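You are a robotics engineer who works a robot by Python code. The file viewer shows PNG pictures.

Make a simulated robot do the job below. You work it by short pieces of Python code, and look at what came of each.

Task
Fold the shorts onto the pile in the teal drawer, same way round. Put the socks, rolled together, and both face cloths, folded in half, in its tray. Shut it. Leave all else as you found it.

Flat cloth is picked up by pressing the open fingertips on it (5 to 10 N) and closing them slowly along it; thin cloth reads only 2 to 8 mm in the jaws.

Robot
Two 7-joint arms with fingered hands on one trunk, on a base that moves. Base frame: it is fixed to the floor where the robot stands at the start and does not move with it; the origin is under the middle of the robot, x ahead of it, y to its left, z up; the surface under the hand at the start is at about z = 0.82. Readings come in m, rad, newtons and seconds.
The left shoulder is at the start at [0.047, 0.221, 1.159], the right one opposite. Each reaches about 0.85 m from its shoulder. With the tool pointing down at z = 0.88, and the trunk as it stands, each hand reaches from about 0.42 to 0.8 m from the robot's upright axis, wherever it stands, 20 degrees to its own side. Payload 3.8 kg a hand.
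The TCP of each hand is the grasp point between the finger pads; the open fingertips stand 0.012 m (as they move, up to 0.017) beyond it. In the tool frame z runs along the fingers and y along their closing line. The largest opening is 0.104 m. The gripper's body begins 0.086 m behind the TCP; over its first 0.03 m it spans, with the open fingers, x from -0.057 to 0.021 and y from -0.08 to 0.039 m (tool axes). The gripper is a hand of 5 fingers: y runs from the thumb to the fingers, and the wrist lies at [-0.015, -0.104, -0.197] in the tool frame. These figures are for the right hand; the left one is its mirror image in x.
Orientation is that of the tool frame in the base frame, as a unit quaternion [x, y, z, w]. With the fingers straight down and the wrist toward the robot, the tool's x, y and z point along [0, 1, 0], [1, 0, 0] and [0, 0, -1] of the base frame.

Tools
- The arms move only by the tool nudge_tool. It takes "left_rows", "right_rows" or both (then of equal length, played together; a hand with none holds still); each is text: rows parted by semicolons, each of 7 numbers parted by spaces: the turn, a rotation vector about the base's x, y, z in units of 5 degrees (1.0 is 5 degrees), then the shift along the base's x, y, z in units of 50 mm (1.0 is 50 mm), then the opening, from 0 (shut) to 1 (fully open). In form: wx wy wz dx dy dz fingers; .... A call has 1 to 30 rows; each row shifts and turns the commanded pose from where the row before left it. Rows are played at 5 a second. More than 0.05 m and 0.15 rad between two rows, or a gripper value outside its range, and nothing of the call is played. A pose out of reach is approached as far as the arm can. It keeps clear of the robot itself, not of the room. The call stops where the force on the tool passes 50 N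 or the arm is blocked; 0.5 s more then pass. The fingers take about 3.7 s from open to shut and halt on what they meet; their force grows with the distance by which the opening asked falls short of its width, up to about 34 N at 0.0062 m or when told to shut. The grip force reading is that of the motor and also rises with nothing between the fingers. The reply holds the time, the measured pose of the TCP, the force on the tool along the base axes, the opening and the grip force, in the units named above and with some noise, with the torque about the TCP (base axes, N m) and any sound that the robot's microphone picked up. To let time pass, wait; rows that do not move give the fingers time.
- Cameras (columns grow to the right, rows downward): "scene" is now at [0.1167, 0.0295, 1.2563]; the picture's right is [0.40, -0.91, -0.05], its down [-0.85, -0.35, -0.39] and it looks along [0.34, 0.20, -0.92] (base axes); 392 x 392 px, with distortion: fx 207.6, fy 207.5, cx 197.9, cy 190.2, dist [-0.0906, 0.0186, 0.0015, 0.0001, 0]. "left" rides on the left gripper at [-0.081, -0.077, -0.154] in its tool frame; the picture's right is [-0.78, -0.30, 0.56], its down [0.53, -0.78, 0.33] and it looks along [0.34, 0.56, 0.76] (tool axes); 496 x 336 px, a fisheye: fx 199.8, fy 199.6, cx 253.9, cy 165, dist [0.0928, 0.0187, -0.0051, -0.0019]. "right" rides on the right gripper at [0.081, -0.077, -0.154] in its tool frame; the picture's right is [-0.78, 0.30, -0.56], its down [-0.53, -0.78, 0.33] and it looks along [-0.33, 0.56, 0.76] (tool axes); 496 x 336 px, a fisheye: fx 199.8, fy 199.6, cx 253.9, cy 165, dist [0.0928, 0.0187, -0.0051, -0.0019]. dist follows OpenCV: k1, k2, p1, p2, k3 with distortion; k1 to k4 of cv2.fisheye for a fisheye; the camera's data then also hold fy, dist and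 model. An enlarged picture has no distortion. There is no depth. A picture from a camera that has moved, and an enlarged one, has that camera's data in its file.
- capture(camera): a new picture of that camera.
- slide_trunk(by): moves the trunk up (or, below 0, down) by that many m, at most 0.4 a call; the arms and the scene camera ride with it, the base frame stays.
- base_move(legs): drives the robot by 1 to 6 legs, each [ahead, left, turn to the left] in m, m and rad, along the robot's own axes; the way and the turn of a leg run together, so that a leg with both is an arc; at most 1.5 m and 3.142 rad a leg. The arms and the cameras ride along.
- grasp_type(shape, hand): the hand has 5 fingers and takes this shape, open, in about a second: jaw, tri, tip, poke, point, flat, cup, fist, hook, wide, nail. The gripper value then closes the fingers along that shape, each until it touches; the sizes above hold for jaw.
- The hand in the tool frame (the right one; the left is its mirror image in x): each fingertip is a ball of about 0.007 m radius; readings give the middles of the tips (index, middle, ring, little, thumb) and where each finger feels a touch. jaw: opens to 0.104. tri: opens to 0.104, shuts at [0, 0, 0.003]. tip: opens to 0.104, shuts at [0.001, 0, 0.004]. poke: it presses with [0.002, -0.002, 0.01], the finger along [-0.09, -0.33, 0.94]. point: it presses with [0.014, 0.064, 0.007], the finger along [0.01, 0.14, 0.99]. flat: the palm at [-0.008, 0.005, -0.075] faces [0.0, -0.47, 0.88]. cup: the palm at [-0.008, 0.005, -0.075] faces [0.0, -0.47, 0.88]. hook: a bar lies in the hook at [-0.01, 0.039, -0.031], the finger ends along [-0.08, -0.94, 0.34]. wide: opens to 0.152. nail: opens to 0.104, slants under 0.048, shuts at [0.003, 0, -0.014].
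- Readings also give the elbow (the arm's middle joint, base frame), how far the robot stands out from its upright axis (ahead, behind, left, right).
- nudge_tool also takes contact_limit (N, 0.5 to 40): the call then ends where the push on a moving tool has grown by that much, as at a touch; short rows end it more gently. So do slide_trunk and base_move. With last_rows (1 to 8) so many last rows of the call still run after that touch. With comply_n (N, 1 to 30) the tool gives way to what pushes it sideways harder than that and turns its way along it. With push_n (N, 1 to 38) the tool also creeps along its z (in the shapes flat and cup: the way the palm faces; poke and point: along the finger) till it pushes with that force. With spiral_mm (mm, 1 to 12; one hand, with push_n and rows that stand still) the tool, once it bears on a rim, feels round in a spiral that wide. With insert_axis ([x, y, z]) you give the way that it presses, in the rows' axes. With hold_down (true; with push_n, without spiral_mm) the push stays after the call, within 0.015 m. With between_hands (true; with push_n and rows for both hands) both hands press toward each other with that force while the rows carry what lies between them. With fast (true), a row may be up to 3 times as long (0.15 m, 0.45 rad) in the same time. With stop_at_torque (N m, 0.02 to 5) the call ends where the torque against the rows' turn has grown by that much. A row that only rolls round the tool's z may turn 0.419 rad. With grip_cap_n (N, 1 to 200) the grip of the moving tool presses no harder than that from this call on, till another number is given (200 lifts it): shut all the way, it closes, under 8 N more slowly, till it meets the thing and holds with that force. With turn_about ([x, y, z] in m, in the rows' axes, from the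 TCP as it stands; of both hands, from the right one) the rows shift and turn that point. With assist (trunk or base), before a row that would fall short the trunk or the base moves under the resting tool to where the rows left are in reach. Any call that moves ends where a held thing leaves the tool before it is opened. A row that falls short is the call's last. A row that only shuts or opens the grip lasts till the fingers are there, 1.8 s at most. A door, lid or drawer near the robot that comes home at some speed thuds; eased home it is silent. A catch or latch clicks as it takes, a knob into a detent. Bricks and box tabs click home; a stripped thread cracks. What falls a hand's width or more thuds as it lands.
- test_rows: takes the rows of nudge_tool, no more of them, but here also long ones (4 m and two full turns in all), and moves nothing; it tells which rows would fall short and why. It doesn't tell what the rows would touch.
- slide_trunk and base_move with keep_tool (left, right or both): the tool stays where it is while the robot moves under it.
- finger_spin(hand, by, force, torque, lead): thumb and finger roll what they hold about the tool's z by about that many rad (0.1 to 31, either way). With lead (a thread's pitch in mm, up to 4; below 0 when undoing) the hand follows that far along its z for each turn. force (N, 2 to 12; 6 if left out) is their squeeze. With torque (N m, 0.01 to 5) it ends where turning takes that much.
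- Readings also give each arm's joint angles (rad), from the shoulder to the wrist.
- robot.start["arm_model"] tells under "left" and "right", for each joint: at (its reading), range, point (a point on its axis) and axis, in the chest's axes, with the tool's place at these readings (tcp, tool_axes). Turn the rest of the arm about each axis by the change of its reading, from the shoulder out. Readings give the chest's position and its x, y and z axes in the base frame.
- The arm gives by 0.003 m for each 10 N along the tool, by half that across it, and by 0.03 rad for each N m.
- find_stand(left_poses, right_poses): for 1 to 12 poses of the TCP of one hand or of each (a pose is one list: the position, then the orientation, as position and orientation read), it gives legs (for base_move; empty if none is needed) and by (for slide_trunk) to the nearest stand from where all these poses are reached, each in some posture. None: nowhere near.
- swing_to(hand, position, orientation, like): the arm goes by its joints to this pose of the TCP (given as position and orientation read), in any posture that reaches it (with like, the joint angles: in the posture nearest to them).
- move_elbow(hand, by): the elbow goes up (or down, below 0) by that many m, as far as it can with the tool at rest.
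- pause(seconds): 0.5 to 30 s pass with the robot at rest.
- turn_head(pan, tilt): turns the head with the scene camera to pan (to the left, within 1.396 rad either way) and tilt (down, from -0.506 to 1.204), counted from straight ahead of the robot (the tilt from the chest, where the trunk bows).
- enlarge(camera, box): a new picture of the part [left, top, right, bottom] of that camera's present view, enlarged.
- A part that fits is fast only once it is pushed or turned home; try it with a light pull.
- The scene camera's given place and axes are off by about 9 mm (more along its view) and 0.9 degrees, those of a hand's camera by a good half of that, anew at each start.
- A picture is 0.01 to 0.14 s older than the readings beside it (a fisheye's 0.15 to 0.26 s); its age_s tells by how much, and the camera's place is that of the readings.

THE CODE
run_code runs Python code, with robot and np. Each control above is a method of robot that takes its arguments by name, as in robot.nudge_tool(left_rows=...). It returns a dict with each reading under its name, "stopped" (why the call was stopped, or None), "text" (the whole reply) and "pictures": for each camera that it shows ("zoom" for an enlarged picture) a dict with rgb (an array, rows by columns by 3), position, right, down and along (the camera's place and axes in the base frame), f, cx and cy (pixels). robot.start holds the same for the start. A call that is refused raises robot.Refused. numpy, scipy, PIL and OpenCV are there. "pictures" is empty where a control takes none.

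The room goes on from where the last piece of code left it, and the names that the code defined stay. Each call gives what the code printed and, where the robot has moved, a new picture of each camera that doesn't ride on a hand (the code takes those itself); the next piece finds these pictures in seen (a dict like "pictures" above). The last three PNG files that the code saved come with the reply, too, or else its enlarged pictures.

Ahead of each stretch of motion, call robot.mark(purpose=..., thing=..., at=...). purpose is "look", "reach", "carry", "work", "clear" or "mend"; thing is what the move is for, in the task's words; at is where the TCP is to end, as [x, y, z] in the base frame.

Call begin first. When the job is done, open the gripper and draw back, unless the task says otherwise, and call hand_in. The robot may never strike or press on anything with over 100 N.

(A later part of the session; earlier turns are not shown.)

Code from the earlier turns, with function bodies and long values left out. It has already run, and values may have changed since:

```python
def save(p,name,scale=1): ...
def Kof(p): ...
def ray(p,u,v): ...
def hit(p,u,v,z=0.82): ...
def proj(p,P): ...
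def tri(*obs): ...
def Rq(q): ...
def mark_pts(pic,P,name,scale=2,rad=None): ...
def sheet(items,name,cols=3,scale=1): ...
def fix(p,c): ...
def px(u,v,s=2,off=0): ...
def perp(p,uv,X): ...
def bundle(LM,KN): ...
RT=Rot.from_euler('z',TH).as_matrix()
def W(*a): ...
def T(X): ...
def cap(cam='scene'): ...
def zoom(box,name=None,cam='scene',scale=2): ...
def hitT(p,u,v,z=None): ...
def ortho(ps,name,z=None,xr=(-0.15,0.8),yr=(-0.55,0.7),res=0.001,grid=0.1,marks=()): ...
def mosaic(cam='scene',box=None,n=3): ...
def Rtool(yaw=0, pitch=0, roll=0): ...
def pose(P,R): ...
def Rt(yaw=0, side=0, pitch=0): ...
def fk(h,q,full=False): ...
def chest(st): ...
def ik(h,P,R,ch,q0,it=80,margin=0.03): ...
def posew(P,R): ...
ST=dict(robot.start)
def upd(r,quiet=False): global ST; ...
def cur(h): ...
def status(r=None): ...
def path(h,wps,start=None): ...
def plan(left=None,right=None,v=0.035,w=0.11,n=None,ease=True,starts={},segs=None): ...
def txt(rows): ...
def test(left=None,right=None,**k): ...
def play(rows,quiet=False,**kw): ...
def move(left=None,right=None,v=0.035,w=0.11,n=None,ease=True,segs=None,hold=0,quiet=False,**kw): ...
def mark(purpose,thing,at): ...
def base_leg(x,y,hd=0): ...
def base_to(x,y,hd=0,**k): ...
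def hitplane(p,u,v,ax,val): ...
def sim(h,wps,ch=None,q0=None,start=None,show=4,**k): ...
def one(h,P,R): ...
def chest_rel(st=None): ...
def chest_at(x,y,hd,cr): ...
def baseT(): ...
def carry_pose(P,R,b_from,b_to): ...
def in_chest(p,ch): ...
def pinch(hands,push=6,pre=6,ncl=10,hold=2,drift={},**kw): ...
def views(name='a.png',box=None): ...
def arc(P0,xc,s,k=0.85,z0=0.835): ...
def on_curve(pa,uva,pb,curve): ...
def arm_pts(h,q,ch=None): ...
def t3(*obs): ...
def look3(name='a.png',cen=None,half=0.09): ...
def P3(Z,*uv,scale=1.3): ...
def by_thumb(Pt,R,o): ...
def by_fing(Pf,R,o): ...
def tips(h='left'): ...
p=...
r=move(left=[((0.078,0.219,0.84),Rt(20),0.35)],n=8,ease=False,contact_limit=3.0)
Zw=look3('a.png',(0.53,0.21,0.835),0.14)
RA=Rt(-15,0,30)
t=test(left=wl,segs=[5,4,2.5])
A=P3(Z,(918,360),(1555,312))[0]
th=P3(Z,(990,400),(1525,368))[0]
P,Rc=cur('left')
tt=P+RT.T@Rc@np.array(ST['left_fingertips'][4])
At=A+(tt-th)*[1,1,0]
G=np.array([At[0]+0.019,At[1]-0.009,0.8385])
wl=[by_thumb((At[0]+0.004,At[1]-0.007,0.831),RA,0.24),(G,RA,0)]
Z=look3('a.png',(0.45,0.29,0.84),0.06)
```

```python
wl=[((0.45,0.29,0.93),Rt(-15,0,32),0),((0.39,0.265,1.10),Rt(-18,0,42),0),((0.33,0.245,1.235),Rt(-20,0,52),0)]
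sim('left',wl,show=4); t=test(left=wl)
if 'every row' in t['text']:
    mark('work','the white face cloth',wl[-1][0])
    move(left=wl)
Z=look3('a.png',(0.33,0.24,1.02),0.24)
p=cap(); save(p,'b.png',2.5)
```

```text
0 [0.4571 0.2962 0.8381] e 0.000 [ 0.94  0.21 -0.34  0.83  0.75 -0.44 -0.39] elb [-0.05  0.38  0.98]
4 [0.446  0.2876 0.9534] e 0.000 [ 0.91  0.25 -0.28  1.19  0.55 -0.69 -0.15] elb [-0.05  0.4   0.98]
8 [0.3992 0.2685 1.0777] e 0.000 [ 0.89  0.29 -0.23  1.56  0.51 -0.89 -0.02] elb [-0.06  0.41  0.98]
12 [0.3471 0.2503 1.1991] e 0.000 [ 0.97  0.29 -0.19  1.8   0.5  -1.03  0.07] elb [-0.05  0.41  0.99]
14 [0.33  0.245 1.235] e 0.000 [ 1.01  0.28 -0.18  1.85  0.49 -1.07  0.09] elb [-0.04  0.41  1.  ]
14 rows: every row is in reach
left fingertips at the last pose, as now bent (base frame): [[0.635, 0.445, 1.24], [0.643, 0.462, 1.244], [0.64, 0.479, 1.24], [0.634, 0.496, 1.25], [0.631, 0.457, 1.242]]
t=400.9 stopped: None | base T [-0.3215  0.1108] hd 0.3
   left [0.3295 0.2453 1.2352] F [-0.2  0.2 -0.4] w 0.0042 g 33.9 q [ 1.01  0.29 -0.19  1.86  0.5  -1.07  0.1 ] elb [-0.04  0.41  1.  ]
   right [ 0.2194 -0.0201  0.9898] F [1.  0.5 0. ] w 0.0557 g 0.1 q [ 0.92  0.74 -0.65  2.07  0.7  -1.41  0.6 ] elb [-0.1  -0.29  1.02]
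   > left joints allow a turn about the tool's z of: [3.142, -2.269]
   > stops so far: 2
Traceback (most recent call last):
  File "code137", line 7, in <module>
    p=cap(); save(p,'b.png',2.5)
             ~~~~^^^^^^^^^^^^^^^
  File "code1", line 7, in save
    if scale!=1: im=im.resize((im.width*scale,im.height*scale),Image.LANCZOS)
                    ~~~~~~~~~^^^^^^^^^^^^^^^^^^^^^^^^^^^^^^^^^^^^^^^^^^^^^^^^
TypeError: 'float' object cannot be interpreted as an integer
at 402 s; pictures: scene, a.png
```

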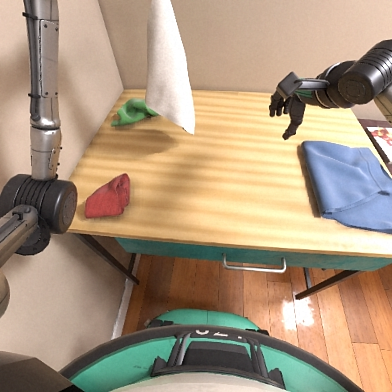

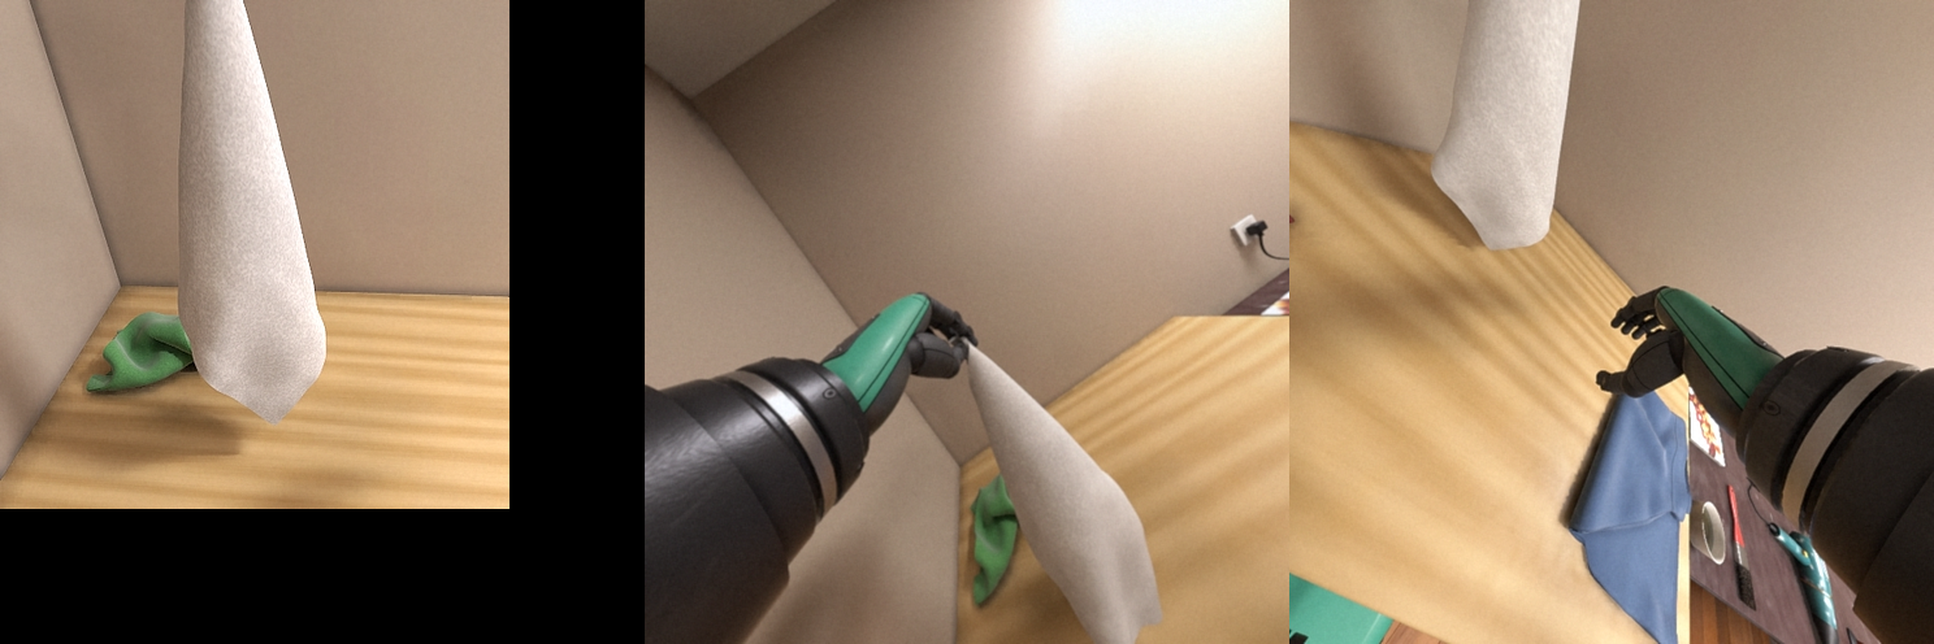

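```python
print('C',P3(Z,(277,423),(1497,249)))
u=np.array([np.cos(np.radians(-35)),np.sin(np.radians(-35)),0]); Aend=np.array([0.19,0.25,0.0])
wl=[(Aend+u*0.30+[0,0,1.215],Rt(-35,0,50),0),(Aend+u*0.27+[0,0,1.16],Rt(-35,0,48),0),(Aend+u*0.15+[0,0,1.04],Rt(-35,0,38),0),(Aend+[0,0,0.90],Rt(-35,0,28),0)]
sim('left',wl,show=3); t=test(left=wl)
```

```text
C (array([0.2988, 0.2356, 0.8741]), [0.0011, 0.0011])
0 [0.3295 0.2453 1.2352] e 0.000 [ 1.01  0.29 -0.19  1.85  0.5  -1.07  0.1 ] elb [-0.04  0.41  1.  ]
3 [0.3962 0.148  1.2328] e 0.000 [ 1.19  0.11 -0.33  1.47  0.47 -0.89  0.05] elb [-0.01  0.35  1.04]
6 [0.4317 0.0864 1.2233] e 0.000 [ 1.33  0.   -0.39  1.14  0.61 -0.74 -0.1 ] elb [0.01 0.32 1.08]
9 [0.4231 0.0868 1.1835] e 0.000 [ 1.25  0.04 -0.4   1.19  0.72 -0.74 -0.18] elb [-0.    0.33  1.06]
12 [0.3793 0.1175 1.1147] e 0.000 [ 1.02  0.16 -0.4   1.49  0.69 -0.83 -0.13] elb [-0.03  0.37  1.  ]
15 [0.3278 0.1535 1.0571] e 0.000 [ 0.81  0.29 -0.37  1.73  0.7  -0.91 -0.09] elb [-0.08  0.4   0.96]
18 [0.2778 0.1885 0.999 ] e 0.000 [ 0.6   0.41 -0.32  1.92  0.73 -0.93 -0.09] elb [-0.13  0.44  0.93]
21 [0.2274 0.2238 0.9415] e 0.000 [ 0.36  0.53 -0.25  2.06  0.78 -0.9  -0.11] elb [-0.19  0.48  0.92]
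24 [0.19 0.25 0.9 ] e 0.000 [ 0.17  0.62 -0.18  2.14  0.83 -0.84 -0.15] elb [-0.24  0.5   0.92]
24 rows: every row is in reach
left fingertips at the last pose, as now bent (base frame): [[0.493, 0.432, 0.901], [0.507, 0.445, 0.903], [0.508, 0.463, 0.903], [0.51, 0.479, 0.915], [0.495, 0.444, 0.906]]
at 404 s; pictures: scene
```

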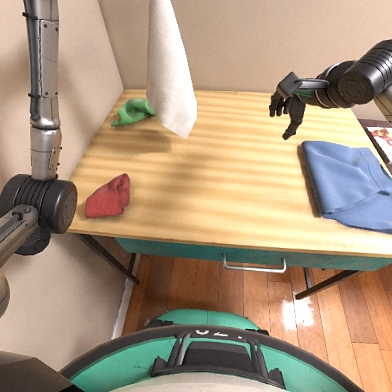

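```python
u=np.array([np.cos(np.radians(-22)),np.sin(np.radians(-22)),0]); Aend=np.array([0.185,0.205,0.0])
wl=[(Aend+u*0.29+[0,0,1.22],Rt(-22,0,50),0),(Aend+u*0.265+[0,0,1.165],Rt(-22,0,48),0),(Aend+u*0.15+[0,0,1.04],Rt(-22,0,38),0),(Aend+[0,0,0.895],Rt(-22,0,26),0)]
sim('left',wl,show=6,v=0.028); t=test(left=wl,v=0.028)
if 'every row' in t['text']:
    mark('work','the white face cloth',wl[-1][0])
    move(left=wl,v=0.028)
Z=look3('a.png',(0.34,0.14,0.85),0.18)
```

```text
0 [0.3295 0.2453 1.2352] e 0.000 [ 1.01  0.29 -0.19  1.85  0.5  -1.07  0.1 ] elb [-0.04  0.41  1.  ]
6 [0.4477 0.1058 1.2269] e 0.000 [ 1.33 -0.03 -0.38  1.14  0.3  -0.75  0.11] elb [0.01 0.31 1.08]
12 [0.4023 0.1172 1.1239] e 0.000 [ 1.04  0.05 -0.41  1.46  0.27 -0.84  0.15] elb [-0.03  0.34  1.  ]
18 [0.2962 0.1601 1.0095] e 0.000 [ 0.63  0.23 -0.4   1.92  0.26 -1.01  0.19] elb [-0.11  0.39  0.92]
24 [0.1923 0.202  0.9022] e 0.000 [ 0.22  0.41 -0.34  2.2   0.26 -1.    0.21] elb [-0.22  0.44  0.89]
25 [0.185 0.205 0.895] e 0.000 [ 0.19  0.42 -0.34  2.22  0.26 -1.    0.22] elb [-0.23  0.44  0.89]
25 rows: every row is in reach
left fingertips at the last pose, as now bent (base frame): [[0.496, 0.388, 0.896], [0.506, 0.404, 0.897], [0.503, 0.422, 0.897], [0.502, 0.438, 0.91], [0.495, 0.4, 0.9]]
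t=411.2 stopped: stopped in row 25 (left hand): the arm was blocked (forearm on something outside); the commanded pose is now the measured one | base T [-0.3215  0.1109] hd 0.3
   left [0.2065 0.1958 0.9168] F [-0.4  0.2 -0.5] w 0.0042 g 33.6 q [ 0.45  0.68 -0.58  2.18  0.25 -0.94  0.57] elb [-0.18  0.5   0.94]
   right [ 0.2194 -0.0202  0.9898] F [0.8 0.4 0. ] w 0.0557 g 0.0 q [ 0.92  0.74 -0.65  2.07  0.7  -1.41  0.6 ] elb [-0.1  -0.29  1.02]
   > left joints allow a turn about the tool's z of: [4.014, -1.745]
   > the left forearm leant on something, up to 19 N
   > stops so far: 3
   > stopped in row 25 (left hand): the arm was blocked (forearm on something outside); the commanded pose is now the measured one
at 411 s; pictures: scene, a.png
```

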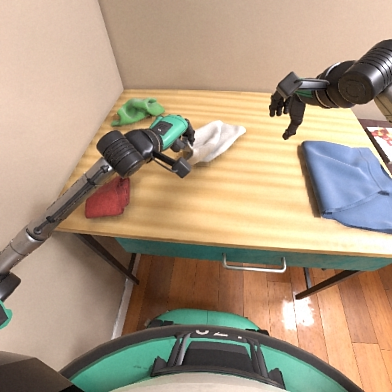

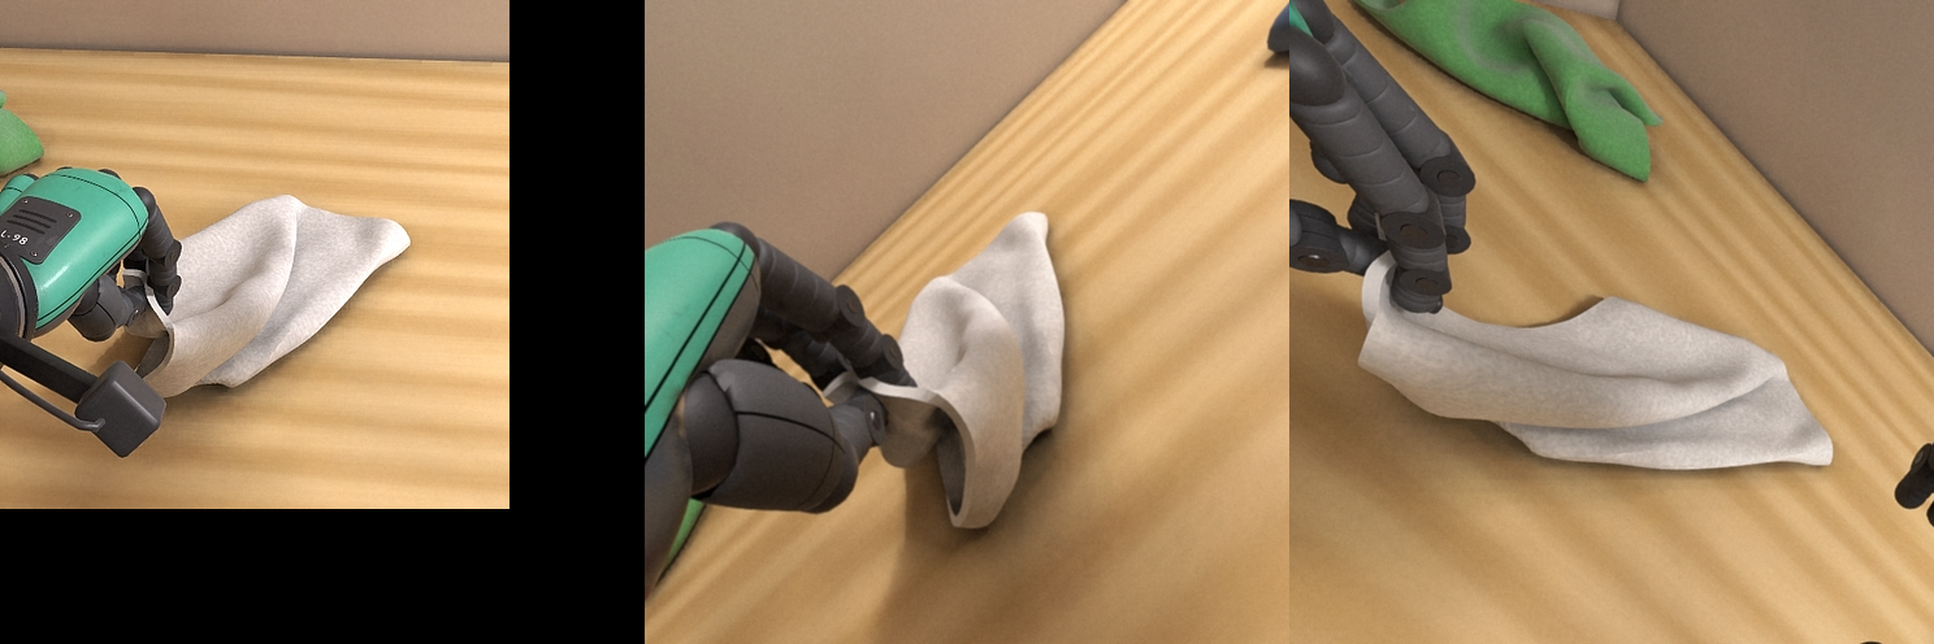

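```python
mark('mend','the white face cloth',cur('left')[0])
base_to(-0.35,0.01,0,keep_tool='left')
Z=look3('a.png',(0.34,0.14,0.85),0.17)
ms=mosaic('scene',(100,70,270,220),2); ortho(ms,'b.png',z=0.828,xr=(0.1,0.6),yr=(-0.1,0.4),res=0.0005,grid=0.05)
```

```text
t=414.1 stopped: None | base T [-0.3513  0.009 ] hd -0.1
   left [0.2067 0.1987 0.9164] F [ 0.1  0.3 -0.1] w 0.0042 g 34.1 q [ 0.41  0.96 -0.44  2.08  0.59 -0.7   0.45] elb [-0.23  0.46  0.99]
   right [ 0.1902 -0.1206  0.9898] F [1.  0.4 0.1] w 0.0557 g 0.1 q [ 0.92  0.74 -0.65  2.07  0.7  -1.41  0.6 ] elb [-0.13 -0.39  1.01]
   > the left forearm leant on something, up to 11 N
   > stops so far: 3
at 414 s; pictures: scene, a.png, b.png
```

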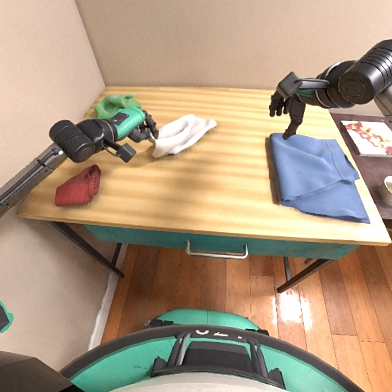

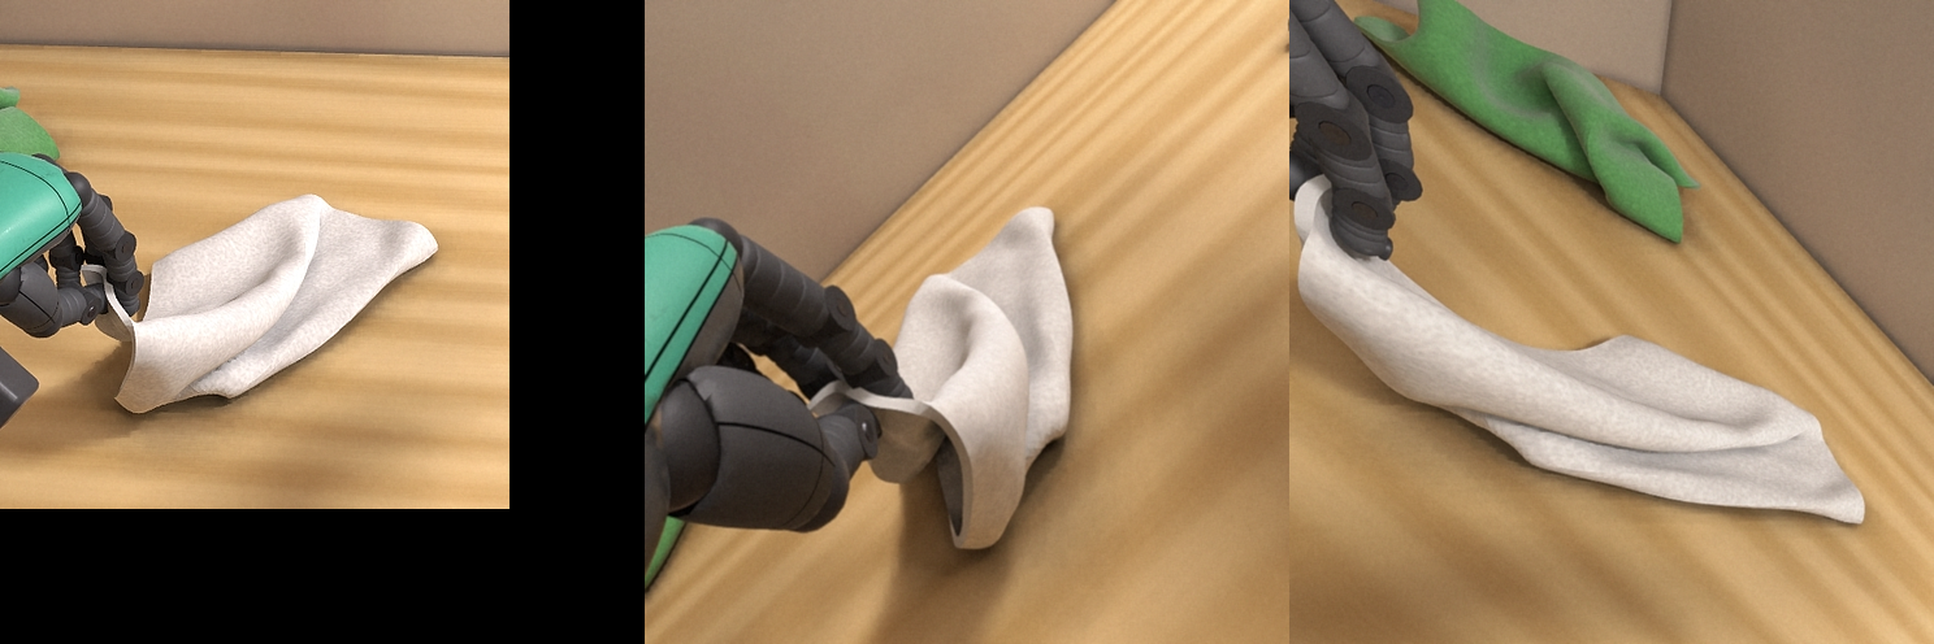

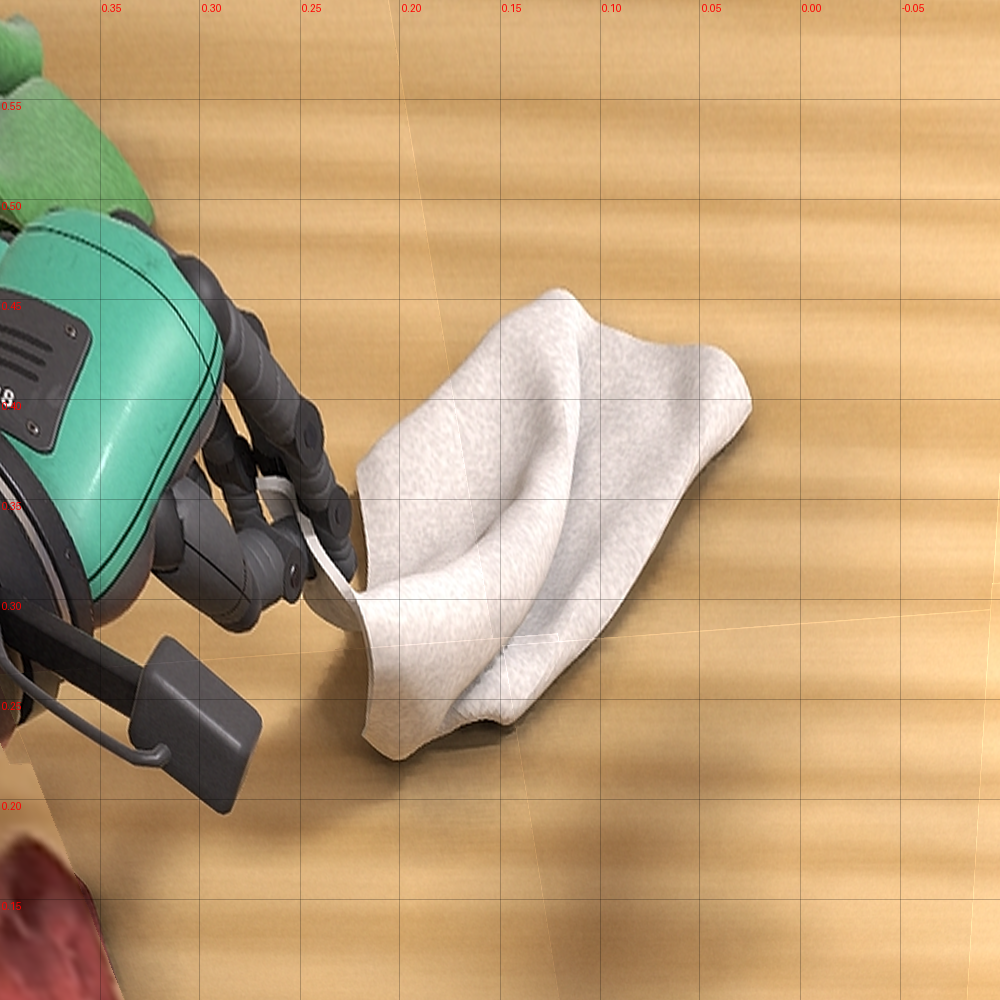

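```python
upd(robot.move_elbow(hand='left',by=-0.07))
wl=[((0.27,0.19,1.04),Rt(-10,0,30),0),((0.33,0.19,1.17),Rt(20,0,34),0),((0.35,0.20,1.225),Rt(52,0,36),0)]
sim('left',wl,show=4,v=0.03); t=test(left=wl,v=0.03)
if 'every row' in t['text']:
    mark('work','the white face cloth',wl[-1][0])
    move(left=wl,v=0.03,hold=5)
Z=look3('a.png',(0.34,0.19,0.98),0.15)
```

```text
t=415.2 stopped: None | base T [-0.3513  0.0089] hd -0.1
   left [0.2066 0.1978 0.917 ] F [-0.1  0.3 -0.3] w 0.0042 g 33.9 q [ 0.26  0.62 -0.16  2.08  0.63 -0.88  0.07] elb [-0.24  0.4   0.92]
   right [ 0.19   -0.1215  0.9899] F [1.  0.5 0.2] w 0.0557 g 0.0 q [ 0.92  0.74 -0.65  2.07  0.7  -1.41  0.6 ] elb [-0.13 -0.39  1.01]
   > stops so far: 3
0 [0.2066 0.1978 0.917 ] e 0.000 [ 0.26  0.62 -0.16  2.07  0.63 -0.88  0.07] elb [-0.24  0.4   0.92]
4 [0.2516 0.1909 1.0029] e 0.000 [ 0.55  0.5  -0.22  2.03  0.44 -1.12  0.24] elb [-0.17  0.37  0.93]
8 [0.303  0.19   1.1091] e 0.000 [ 0.94  0.32 -0.35  1.85  0.08 -1.4   0.46] elb [-0.08  0.32  0.99]
12 [0.3371 0.1908 1.1882] e 0.000 [ 1.27  0.14 -0.49  1.51 -0.31 -1.61  0.68] elb [-0.03  0.26  1.06]
16 [0.3498 0.1989 1.2238] e 0.000 [ 1.53 -0.02 -0.58  1.04 -0.56 -1.74  0.91] elb [-0.01  0.21  1.13]
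17 [0.35  0.2   1.225] e 0.000 [ 1.55 -0.04 -0.59  0.99 -0.58 -1.75  0.94] elb [-0.01  0.2   1.14]
17 rows: every row is in reach
left fingertips at the last pose, as now bent (base frame): [[0.666, 0.415, 1.228], [0.651, 0.429, 1.23], [0.634, 0.431, 1.228], [0.618, 0.432, 1.24], [0.652, 0.416, 1.231]]
t=420.2 stopped: None | base T [-0.3513  0.0089] hd -0.1
   left [0.3505 0.201  1.2254] F [-0.6  0.6 -0.8] w 0.0039 g 34.1 q [ 1.59  0.01 -0.69  0.99 -0.46 -1.78  0.98] elb [-0.01  0.22  1.15]
   right [ 0.19   -0.1214  0.9898] F [1.  0.5 0. ] w 0.0557 g 0.1 q [ 0.92  0.74 -0.65  2.07  0.7  -1.41  0.6 ] elb [-0.13 -0.39  1.01]
   > left joints allow a turn about the tool's z of: [2.094, -0.349]
   > stops so far: 3
at 420 s; pictures: scene, a.png
```

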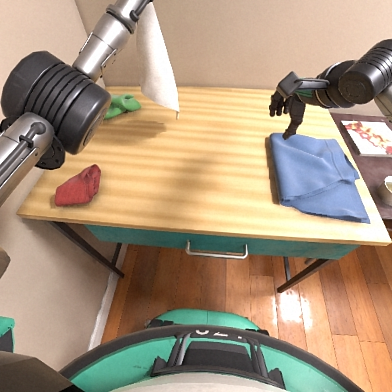

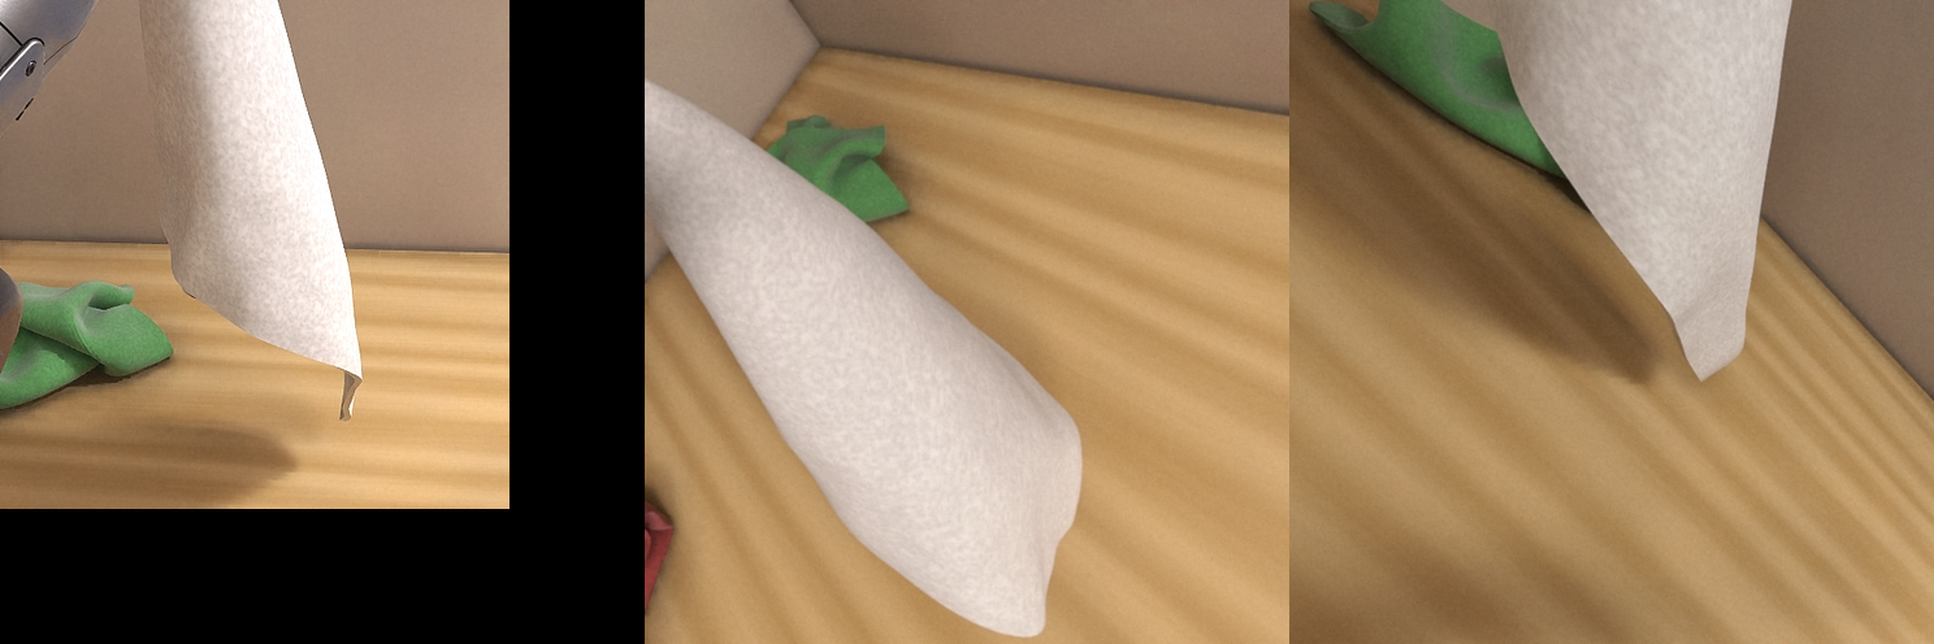

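```python
wl=[((0.33,0.17,1.23),Rt(-15,0,50),0),((0.30,0.12,1.235),Rt(-88,0,55),0)]
q,w=sim('left',wl,show=4,v=0.03,w=0.1); t=test(left=wl,v=0.03,w=0.1)
wr=[((0.19,-0.14,0.98),Rt(35,0,25),0.55),((0.19,-0.14,0.97),Rt(55,0,45),0.6)]
q,w=sim('right',wr,show=4)
```

```text
0 [0.3505 0.201  1.2254] e 0.000 [ 1.59  0.01 -0.69  0.98 -0.46 -1.77  0.98] elb [-0.01  0.22  1.15]
4 [0.3454 0.1937 1.2267] e 0.000 [ 1.41  0.18 -0.63  1.41 -0.31 -1.63  0.83] elb [-0.02  0.27  1.1 ]
8 [0.3389 0.1839 1.2282] e 0.000 [ 1.25  0.34 -0.52  1.68 -0.04 -1.36  0.67] elb [-0.04  0.32  1.06]
12 [0.3317 0.1727 1.2297] e 0.000 [ 1.14  0.49 -0.41  1.76  0.39 -1.04  0.42] elb [-0.07  0.36  1.04]
16 [0.3238 0.1601 1.2312] e 0.000 [ 1.15  0.59 -0.38  1.63  1.05 -0.82 -0.04] elb [-0.08  0.39  1.05]
20 [0.3151 0.1457 1.2327] e 0.000 [ 1.23  0.51 -0.32  1.34  1.64 -0.99 -0.63] elb [-0.06  0.37  1.07]
24 [0.3056 0.1295 1.2342] e 0.000 [ 1.46  0.35 -0.29  0.83  1.91 -1.38 -1.02] elb [-0.03  0.32  1.12]
27 [0.3   0.12  1.235] e 0.008 [ 1.7   0.23 -0.3   0.33  1.95 -1.64 -1.26] elb [-0.02  0.29  1.19]
27 rows: every row is in reach
left fingertips at the last pose, as now bent (base frame): [[0.607, 0.318, 1.24], [0.627, 0.317, 1.244], [0.641, 0.326, 1.239], [0.654, 0.339, 1.249], [0.618, 0.325, 1.242]]
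0 [ 0.19   -0.1214  0.9898] e 0.000 [ 0.92  0.74 -0.65  2.07  0.7  -1.41  0.6 ] elb [-0.13 -0.39  1.02]
4 [ 0.19   -0.1395  0.9813] e 0.000 [ 0.68  0.96 -0.5   2.1   0.95 -0.9   0.24] elb [-0.19 -0.44  1.02]
8 [ 0.19   -0.14    0.9725] e 0.000 [ 0.48  1.01 -0.41  1.94  1.78 -0.53 -0.7 ] elb [-0.22 -0.45  1.01]
10 [ 0.19 -0.14  0.97] e 0.000 [ 0.42  0.9  -0.31  1.85  1.99 -0.64 -1.01] elb [-0.23 -0.43  0.99]
at 422 s; pictures: scene
```

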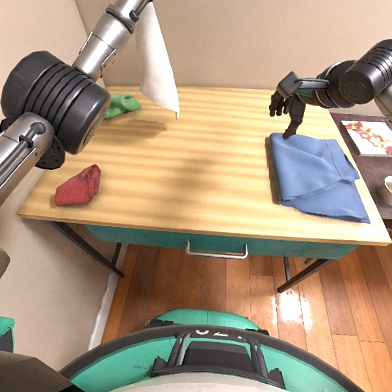

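```python
wl=[((0.31,0.17,1.23),Rt(-15,0,50),0),((0.245,0.125,1.235),Rt(-92,0,57),0)]
wr=[((0.21,-0.125,0.985),Rt(45,0,28),0.55),((0.23,-0.10,0.975),Rt(80,0,45),0.6)]
sim('left',wl,show=30,v=0.03,w=0.1); sim('right',wr,show=30)
t=test(left=wl,right=wr,v=0.03,w=0.1)
if 'every row' in t['text']:
    mark('reach','the white face cloth',wr[-1][0])
    move(left=wl,right=wr,v=0.03,w=0.1,hold=3)
Z=look3('a.png',(0.26,0.11,0.98),0.15)
```

```text
0 [0.3505 0.201  1.2254] e 0.000 [ 1.59  0.01 -0.69  0.98 -0.46 -1.77  0.98] elb [-0.01  0.22  1.15]
27 [0.245 0.125 1.235] e 0.000 [ 1.43  0.33 -0.25  0.83  2.06 -1.61 -1.03] elb [-0.03  0.32  1.11]
0 [ 0.19   -0.1214  0.9898] e 0.000 [ 0.92  0.74 -0.65  2.07  0.7  -1.41  0.6 ] elb [-0.13 -0.39  1.02]
14 [ 0.23  -0.1    0.975] e 0.000 [ 0.87  0.55 -0.44  1.25  2.06 -1.26 -1.28] elb [-0.11 -0.35  0.99]
27 rows: every row is in reach
left fingertips at the last pose, as now bent (base frame): [[0.551, 0.317, 1.24], [0.571, 0.315, 1.244], [0.586, 0.323, 1.239], [0.6, 0.335, 1.249], [0.562, 0.324, 1.242]]
right fingertips at the last pose, as now bent (base frame): [[0.565, 0.127, 0.997], [0.582, 0.126, 0.997], [0.599, 0.123, 0.999], [0.612, 0.115, 1.011], [0.568, 0.076, 0.948]]
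t=430.5 stopped: None | base T [-0.3513  0.0089] hd -0.1
   left [0.2447 0.125  1.2359] F [-0.1  0.3 -0.1] w 0.0034 g 33.9 q [ 1.43  0.32 -0.21  0.84  2.02 -1.62 -1.02] elb [-0.03  0.32  1.11]
   right [ 0.2302 -0.0999  0.9746] F [0.5 0.2 0.2] w 0.0619 g 0.0 q [ 0.86  0.53 -0.4   1.25  2.02 -1.28 -1.27] elb [-0.12 -0.35  0.98]
   > left joints allow a turn about the tool's z of: [0.175, -3.142]
   > right joints allow a turn about the tool's z of: [4.014, -1.745]
   > stops so far: 3
at 431 s; pictures: scene, a.png
```

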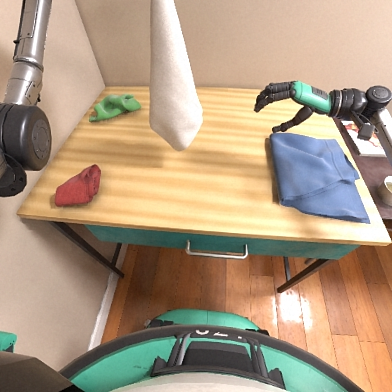

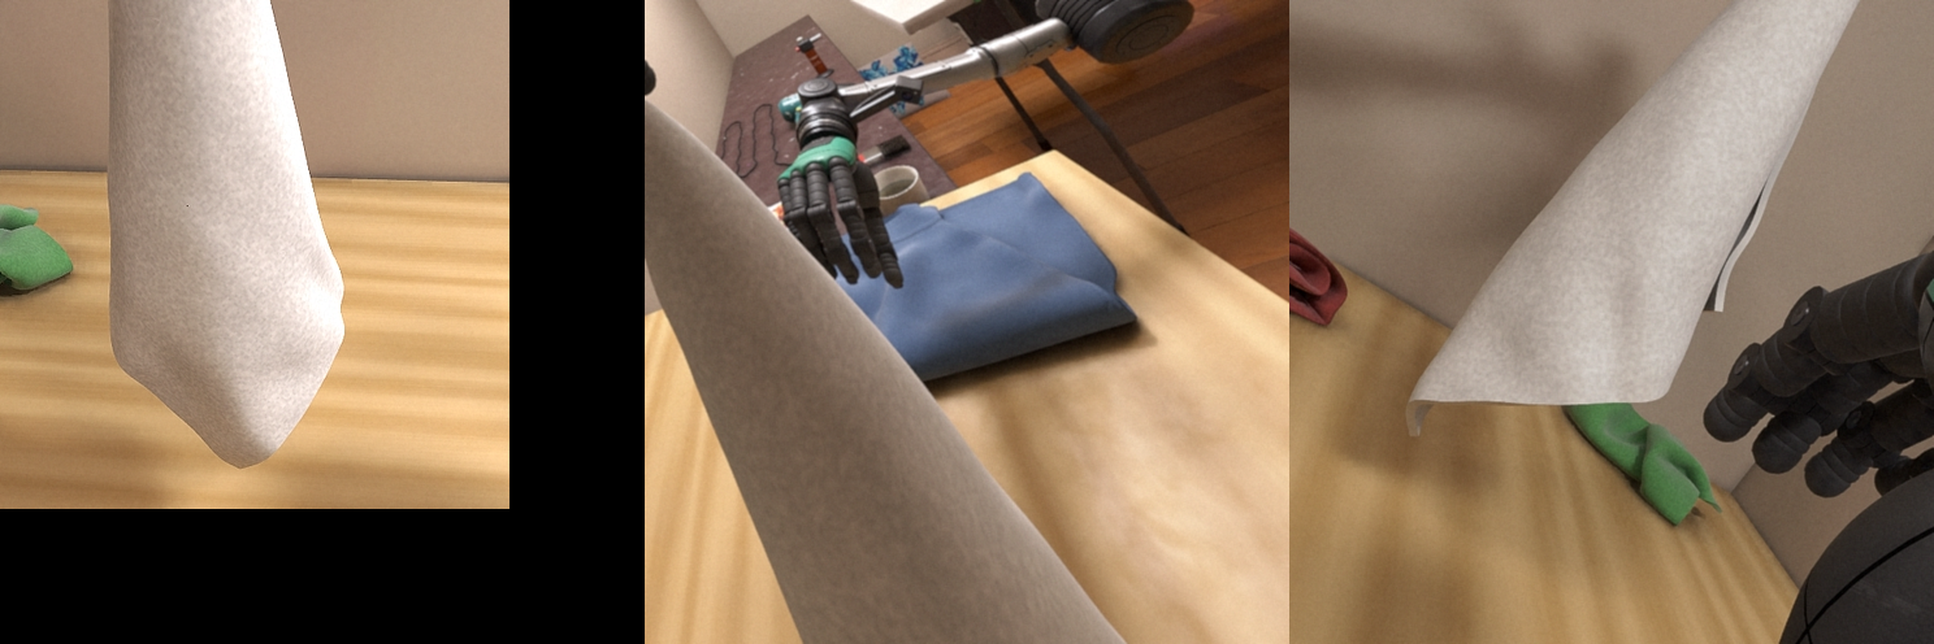

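```python
r0=cap('right'); upd(robot.pause(seconds=1.0),quiet=True); r1=cap('right')
sheet([r0,r1],'b.png',2,2)
Z=look3('a.png',(0.31,0.09,0.99),0.07)
def ray(p,u,v):
    d=p['along']+p['right']*(u-p['cx'])/p['f']+p['down']*(v-p['cy'])/p['f']; return T(p['position']),RT.T@d/np.linalg.norm(d)
def rayZ(Z,u,v,scale=1.3):
    w=max(z['rgb'].shape[1] for z in Z); k=int(u/scale//w); return ray(Z[k],(u+0.5)/scale-0.5-k*w,(v+0.5)/scale-0.5)
```

```text
at 433 s; pictures: scene, b.png, a.png
```

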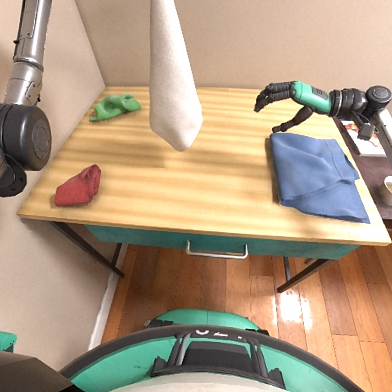

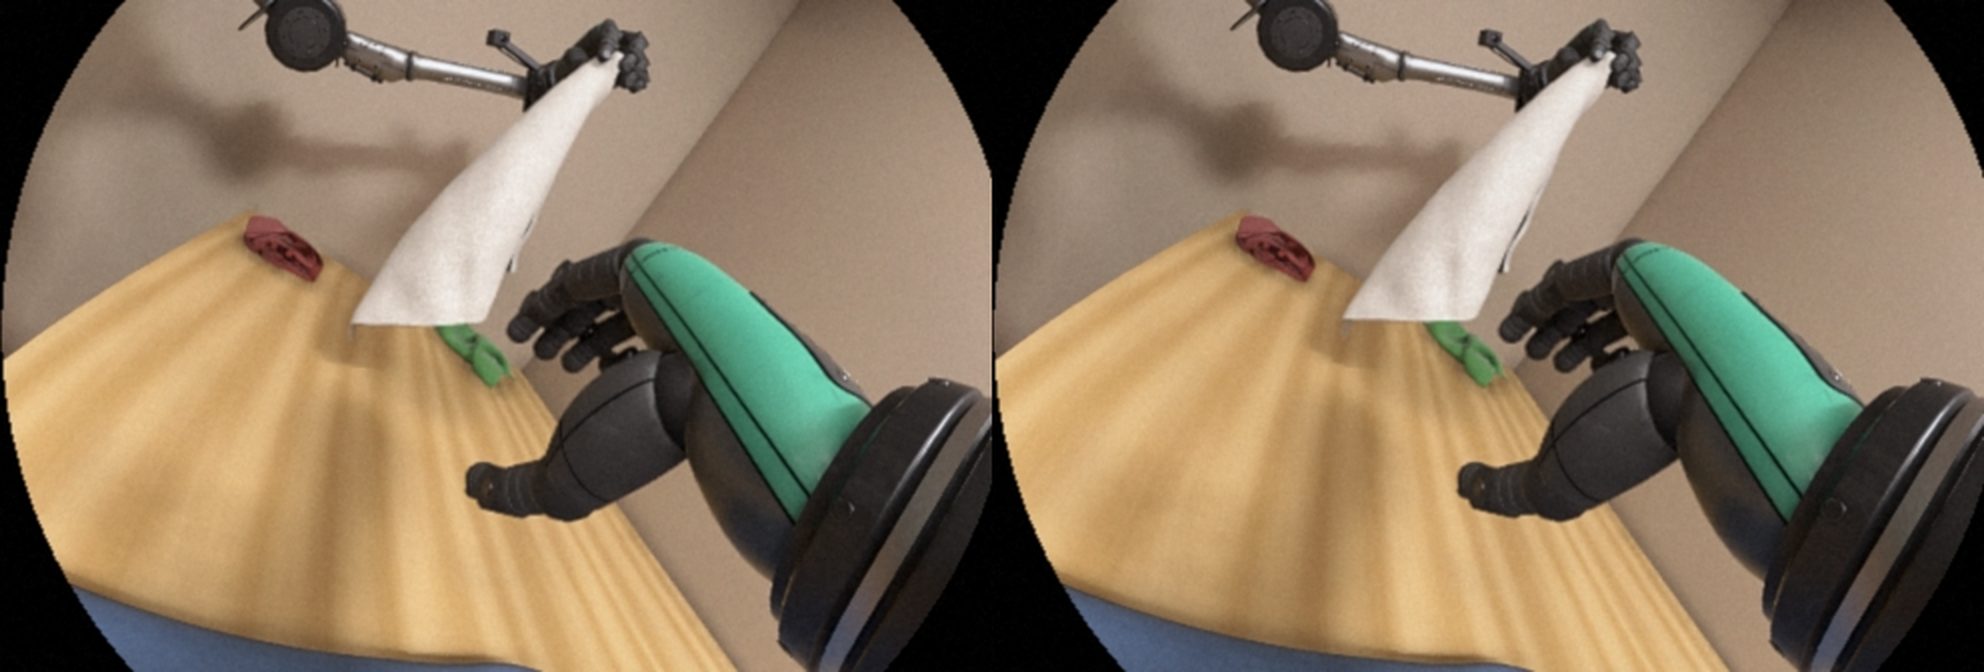

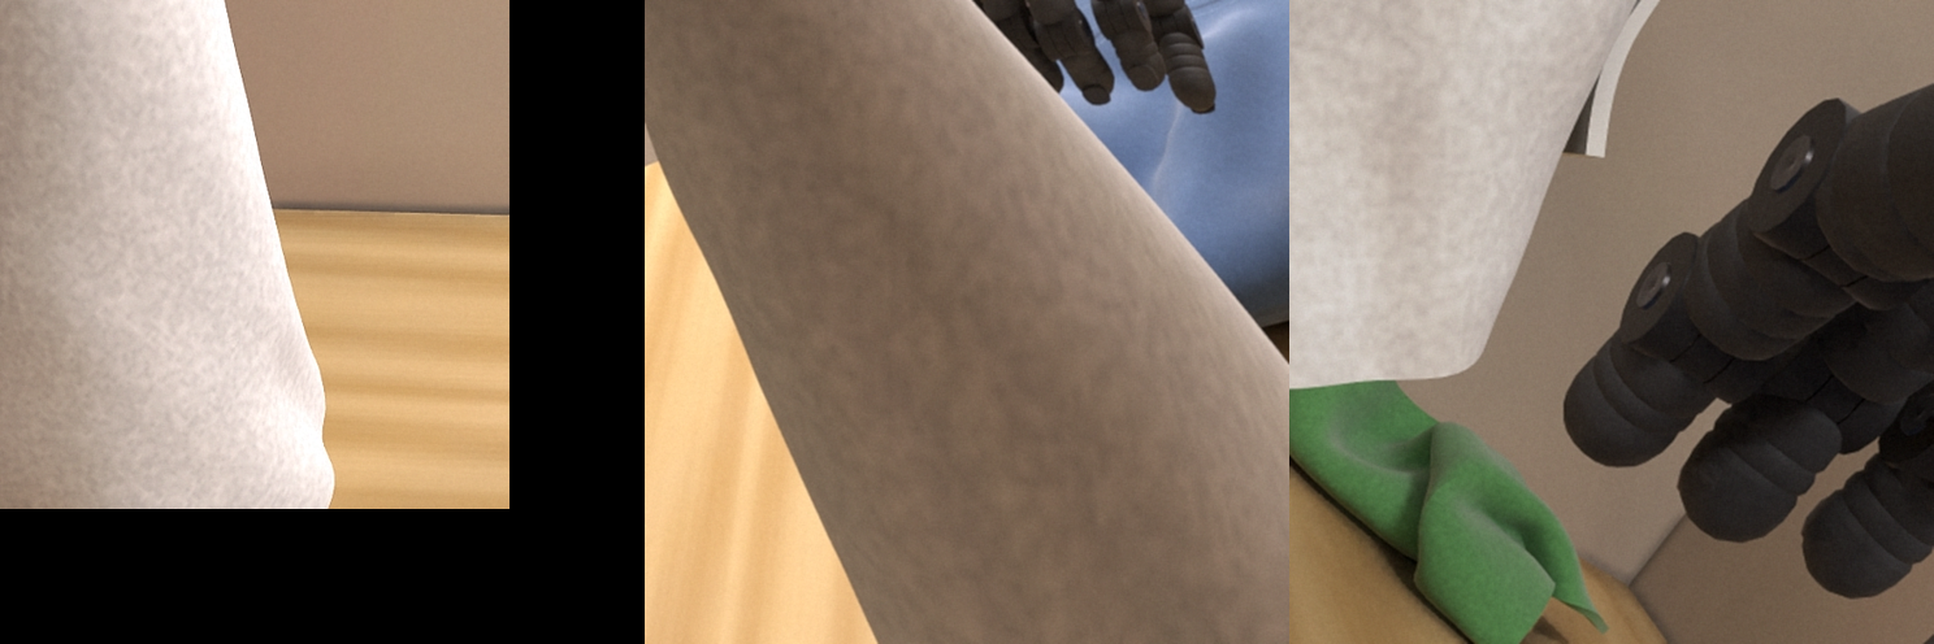

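```python
Z0=Z; o,d=rayZ(Z,1597,156); A=cur('left')[0]
for y in(0.06,0.09,0.12,0.15): P=o+d*(y-o[1])/d[1]; print(P,np.linalg.norm(P-A))
RS=Rt(0,68,0)
wr=[((0.27,-0.075,0.985),Rt(40,35,25),0.5),((0.315,-0.025,1.0),RS,0.45)]
sim('right',wr,show=4); t=test(right=wr)
if 'every row' in t['text']:
    move(right=wr)
Z=look3('a.png',(0.31,0.10,1.0),0.085)
```

```text
[0.2667 0.06   1.0191] 0.227415670387373
[0.2809 0.09   1.0185] 0.22314550784984213
[0.2952 0.12   1.0179] 0.2237775613409288
[0.3094 0.15   1.0173] 0.22927129126021348
0 [ 0.2303 -0.1     0.9746] e 0.000 [ 0.86  0.53 -0.4   1.25  2.02 -1.28 -1.28] elb [-0.11 -0.35  0.98]
4 [ 0.244  -0.0942  0.9777] e 0.000 [ 0.84  0.59 -0.46  1.36  1.92 -1.07 -0.86] elb [-0.12 -0.36  0.99]
8 [ 0.2632 -0.0802  0.9831] e 0.000 [ 0.92  0.64 -0.6   1.44  1.72 -0.89 -0.27] elb [-0.12 -0.37  1.01]
12 [ 0.286  -0.0597  0.99  ] e 0.000 [ 0.97  0.6  -0.66  1.39  1.62 -0.81  0.17] elb [-0.1  -0.36  1.01]
16 [ 0.3121 -0.0286  0.999 ] e 0.000 [ 0.99  0.51 -0.69  1.33  1.55 -0.7   0.57] elb [-0.09 -0.34  1.  ]
17 [ 0.315 -0.025  1.   ] e 0.000 [ 0.99  0.5  -0.7   1.32  1.54 -0.69  0.62] elb [-0.09 -0.33  1.  ]
17 rows: every row is in reach
right fingertips at the last pose, as now bent (base frame): [[0.682, 0.194, 1.005], [0.683, 0.188, 0.989], [0.684, 0.178, 0.975], [0.688, 0.161, 0.965], [0.606, 0.182, 0.999]]
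t=436.7 stopped: None | base T [-0.3513  0.0089] hd -0.1
   left [0.2448 0.1251 1.2359] F [-0.4  0.4 -0.1] w 0.0034 g 34.5 q [ 1.43  0.32 -0.21  0.84  2.02 -1.62 -1.02] elb [-0.03  0.32  1.11]
   right [ 0.315  -0.024   1.0007] F [0.3 0.4 0.1] w 0.0473 g 0.0 q [ 1.01  0.52 -0.72  1.32  1.57 -0.68  0.62] elb [-0.09 -0.34  1.01]
   > right joints allow a turn about the tool's z of: [1.571, -1.047]
   > stops so far: 3
at 437 s; pictures: scene, a.png
```

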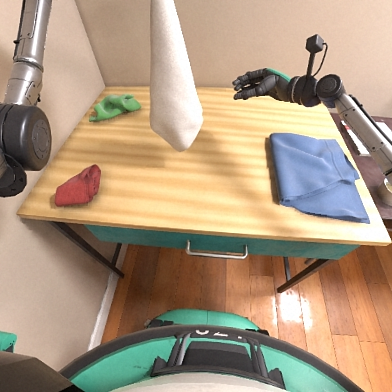

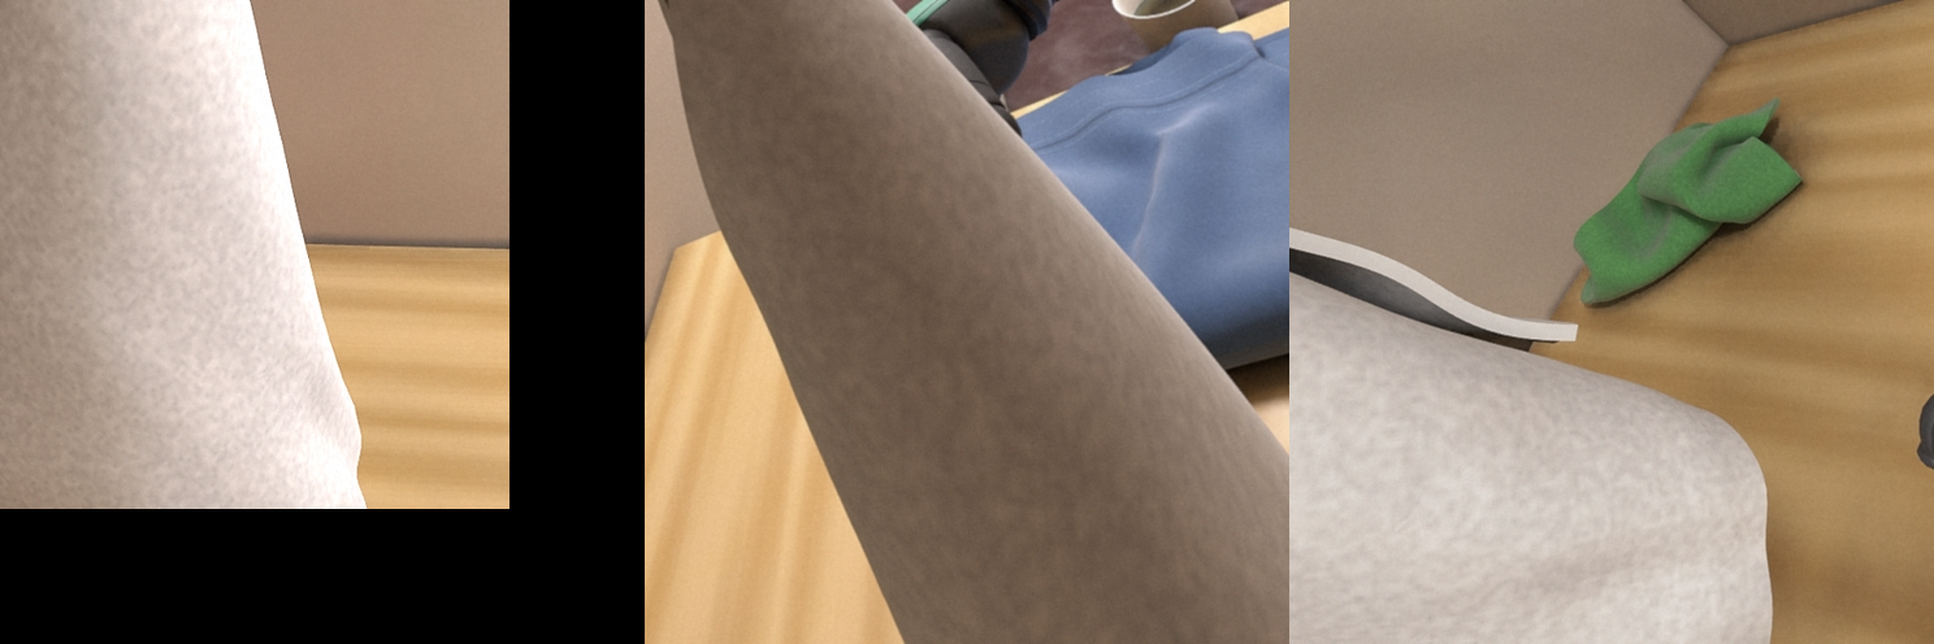

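```python
def uvZ(Z,u,v,scale=1.3):
    w=max(z['rgb'].shape[1] for z in Z); k=int(u/scale//w); return (Z[k],(u+0.5)/scale-0.5-k*w,(v+0.5)/scale-0.5)
B,res=t3(uvZ(Z0,1597,156),uvZ(Z,1577,332)); print(B,res,np.linalg.norm(B-cur('left')[0]))
print('body corner',t3(uvZ(Z0,1478,362),uvZ(Z,1745,440)))
o,d=rayZ(Z,1577,375); print('body silhouette under corner',o+d*(B[1]-o[1])/d[1])
o,d=rayZ(Z,1400,262); print('edge higher up',o+d*(B[1]-o[1])/d[1])
r=cap('right'); save(r,'b.png',3)
```

```text
Traceback (most recent call last):
  File "code146", line 3, in <module>
    B,res=t3(uvZ(Z0,1597,156),uvZ(Z,1577,332)); print(B,res,np.linalg.norm(B-cur('left')[0]))
          ~~^^^^^^^^^^^^^^^^^^^^^^^^^^^^^^^^^^
  File "code78", line 4, in t3
    X,e=tri(*obs); return T(X),e
        ~~~^^^^^^
  File "code2", line 37, in tri
    d=ray(p,u,v);M=np.eye(3)-np.outer(d,d);A+=M;b+=M@p['position'];rs.append((M,p['position']))
                   ~~~~~~~~~^~~~~~~~~~~~~~
ValueError: operands could not be broadcast together with shapes (3,3) (6,6)
at 437 s; pictures: none, as the robot has not moved
```

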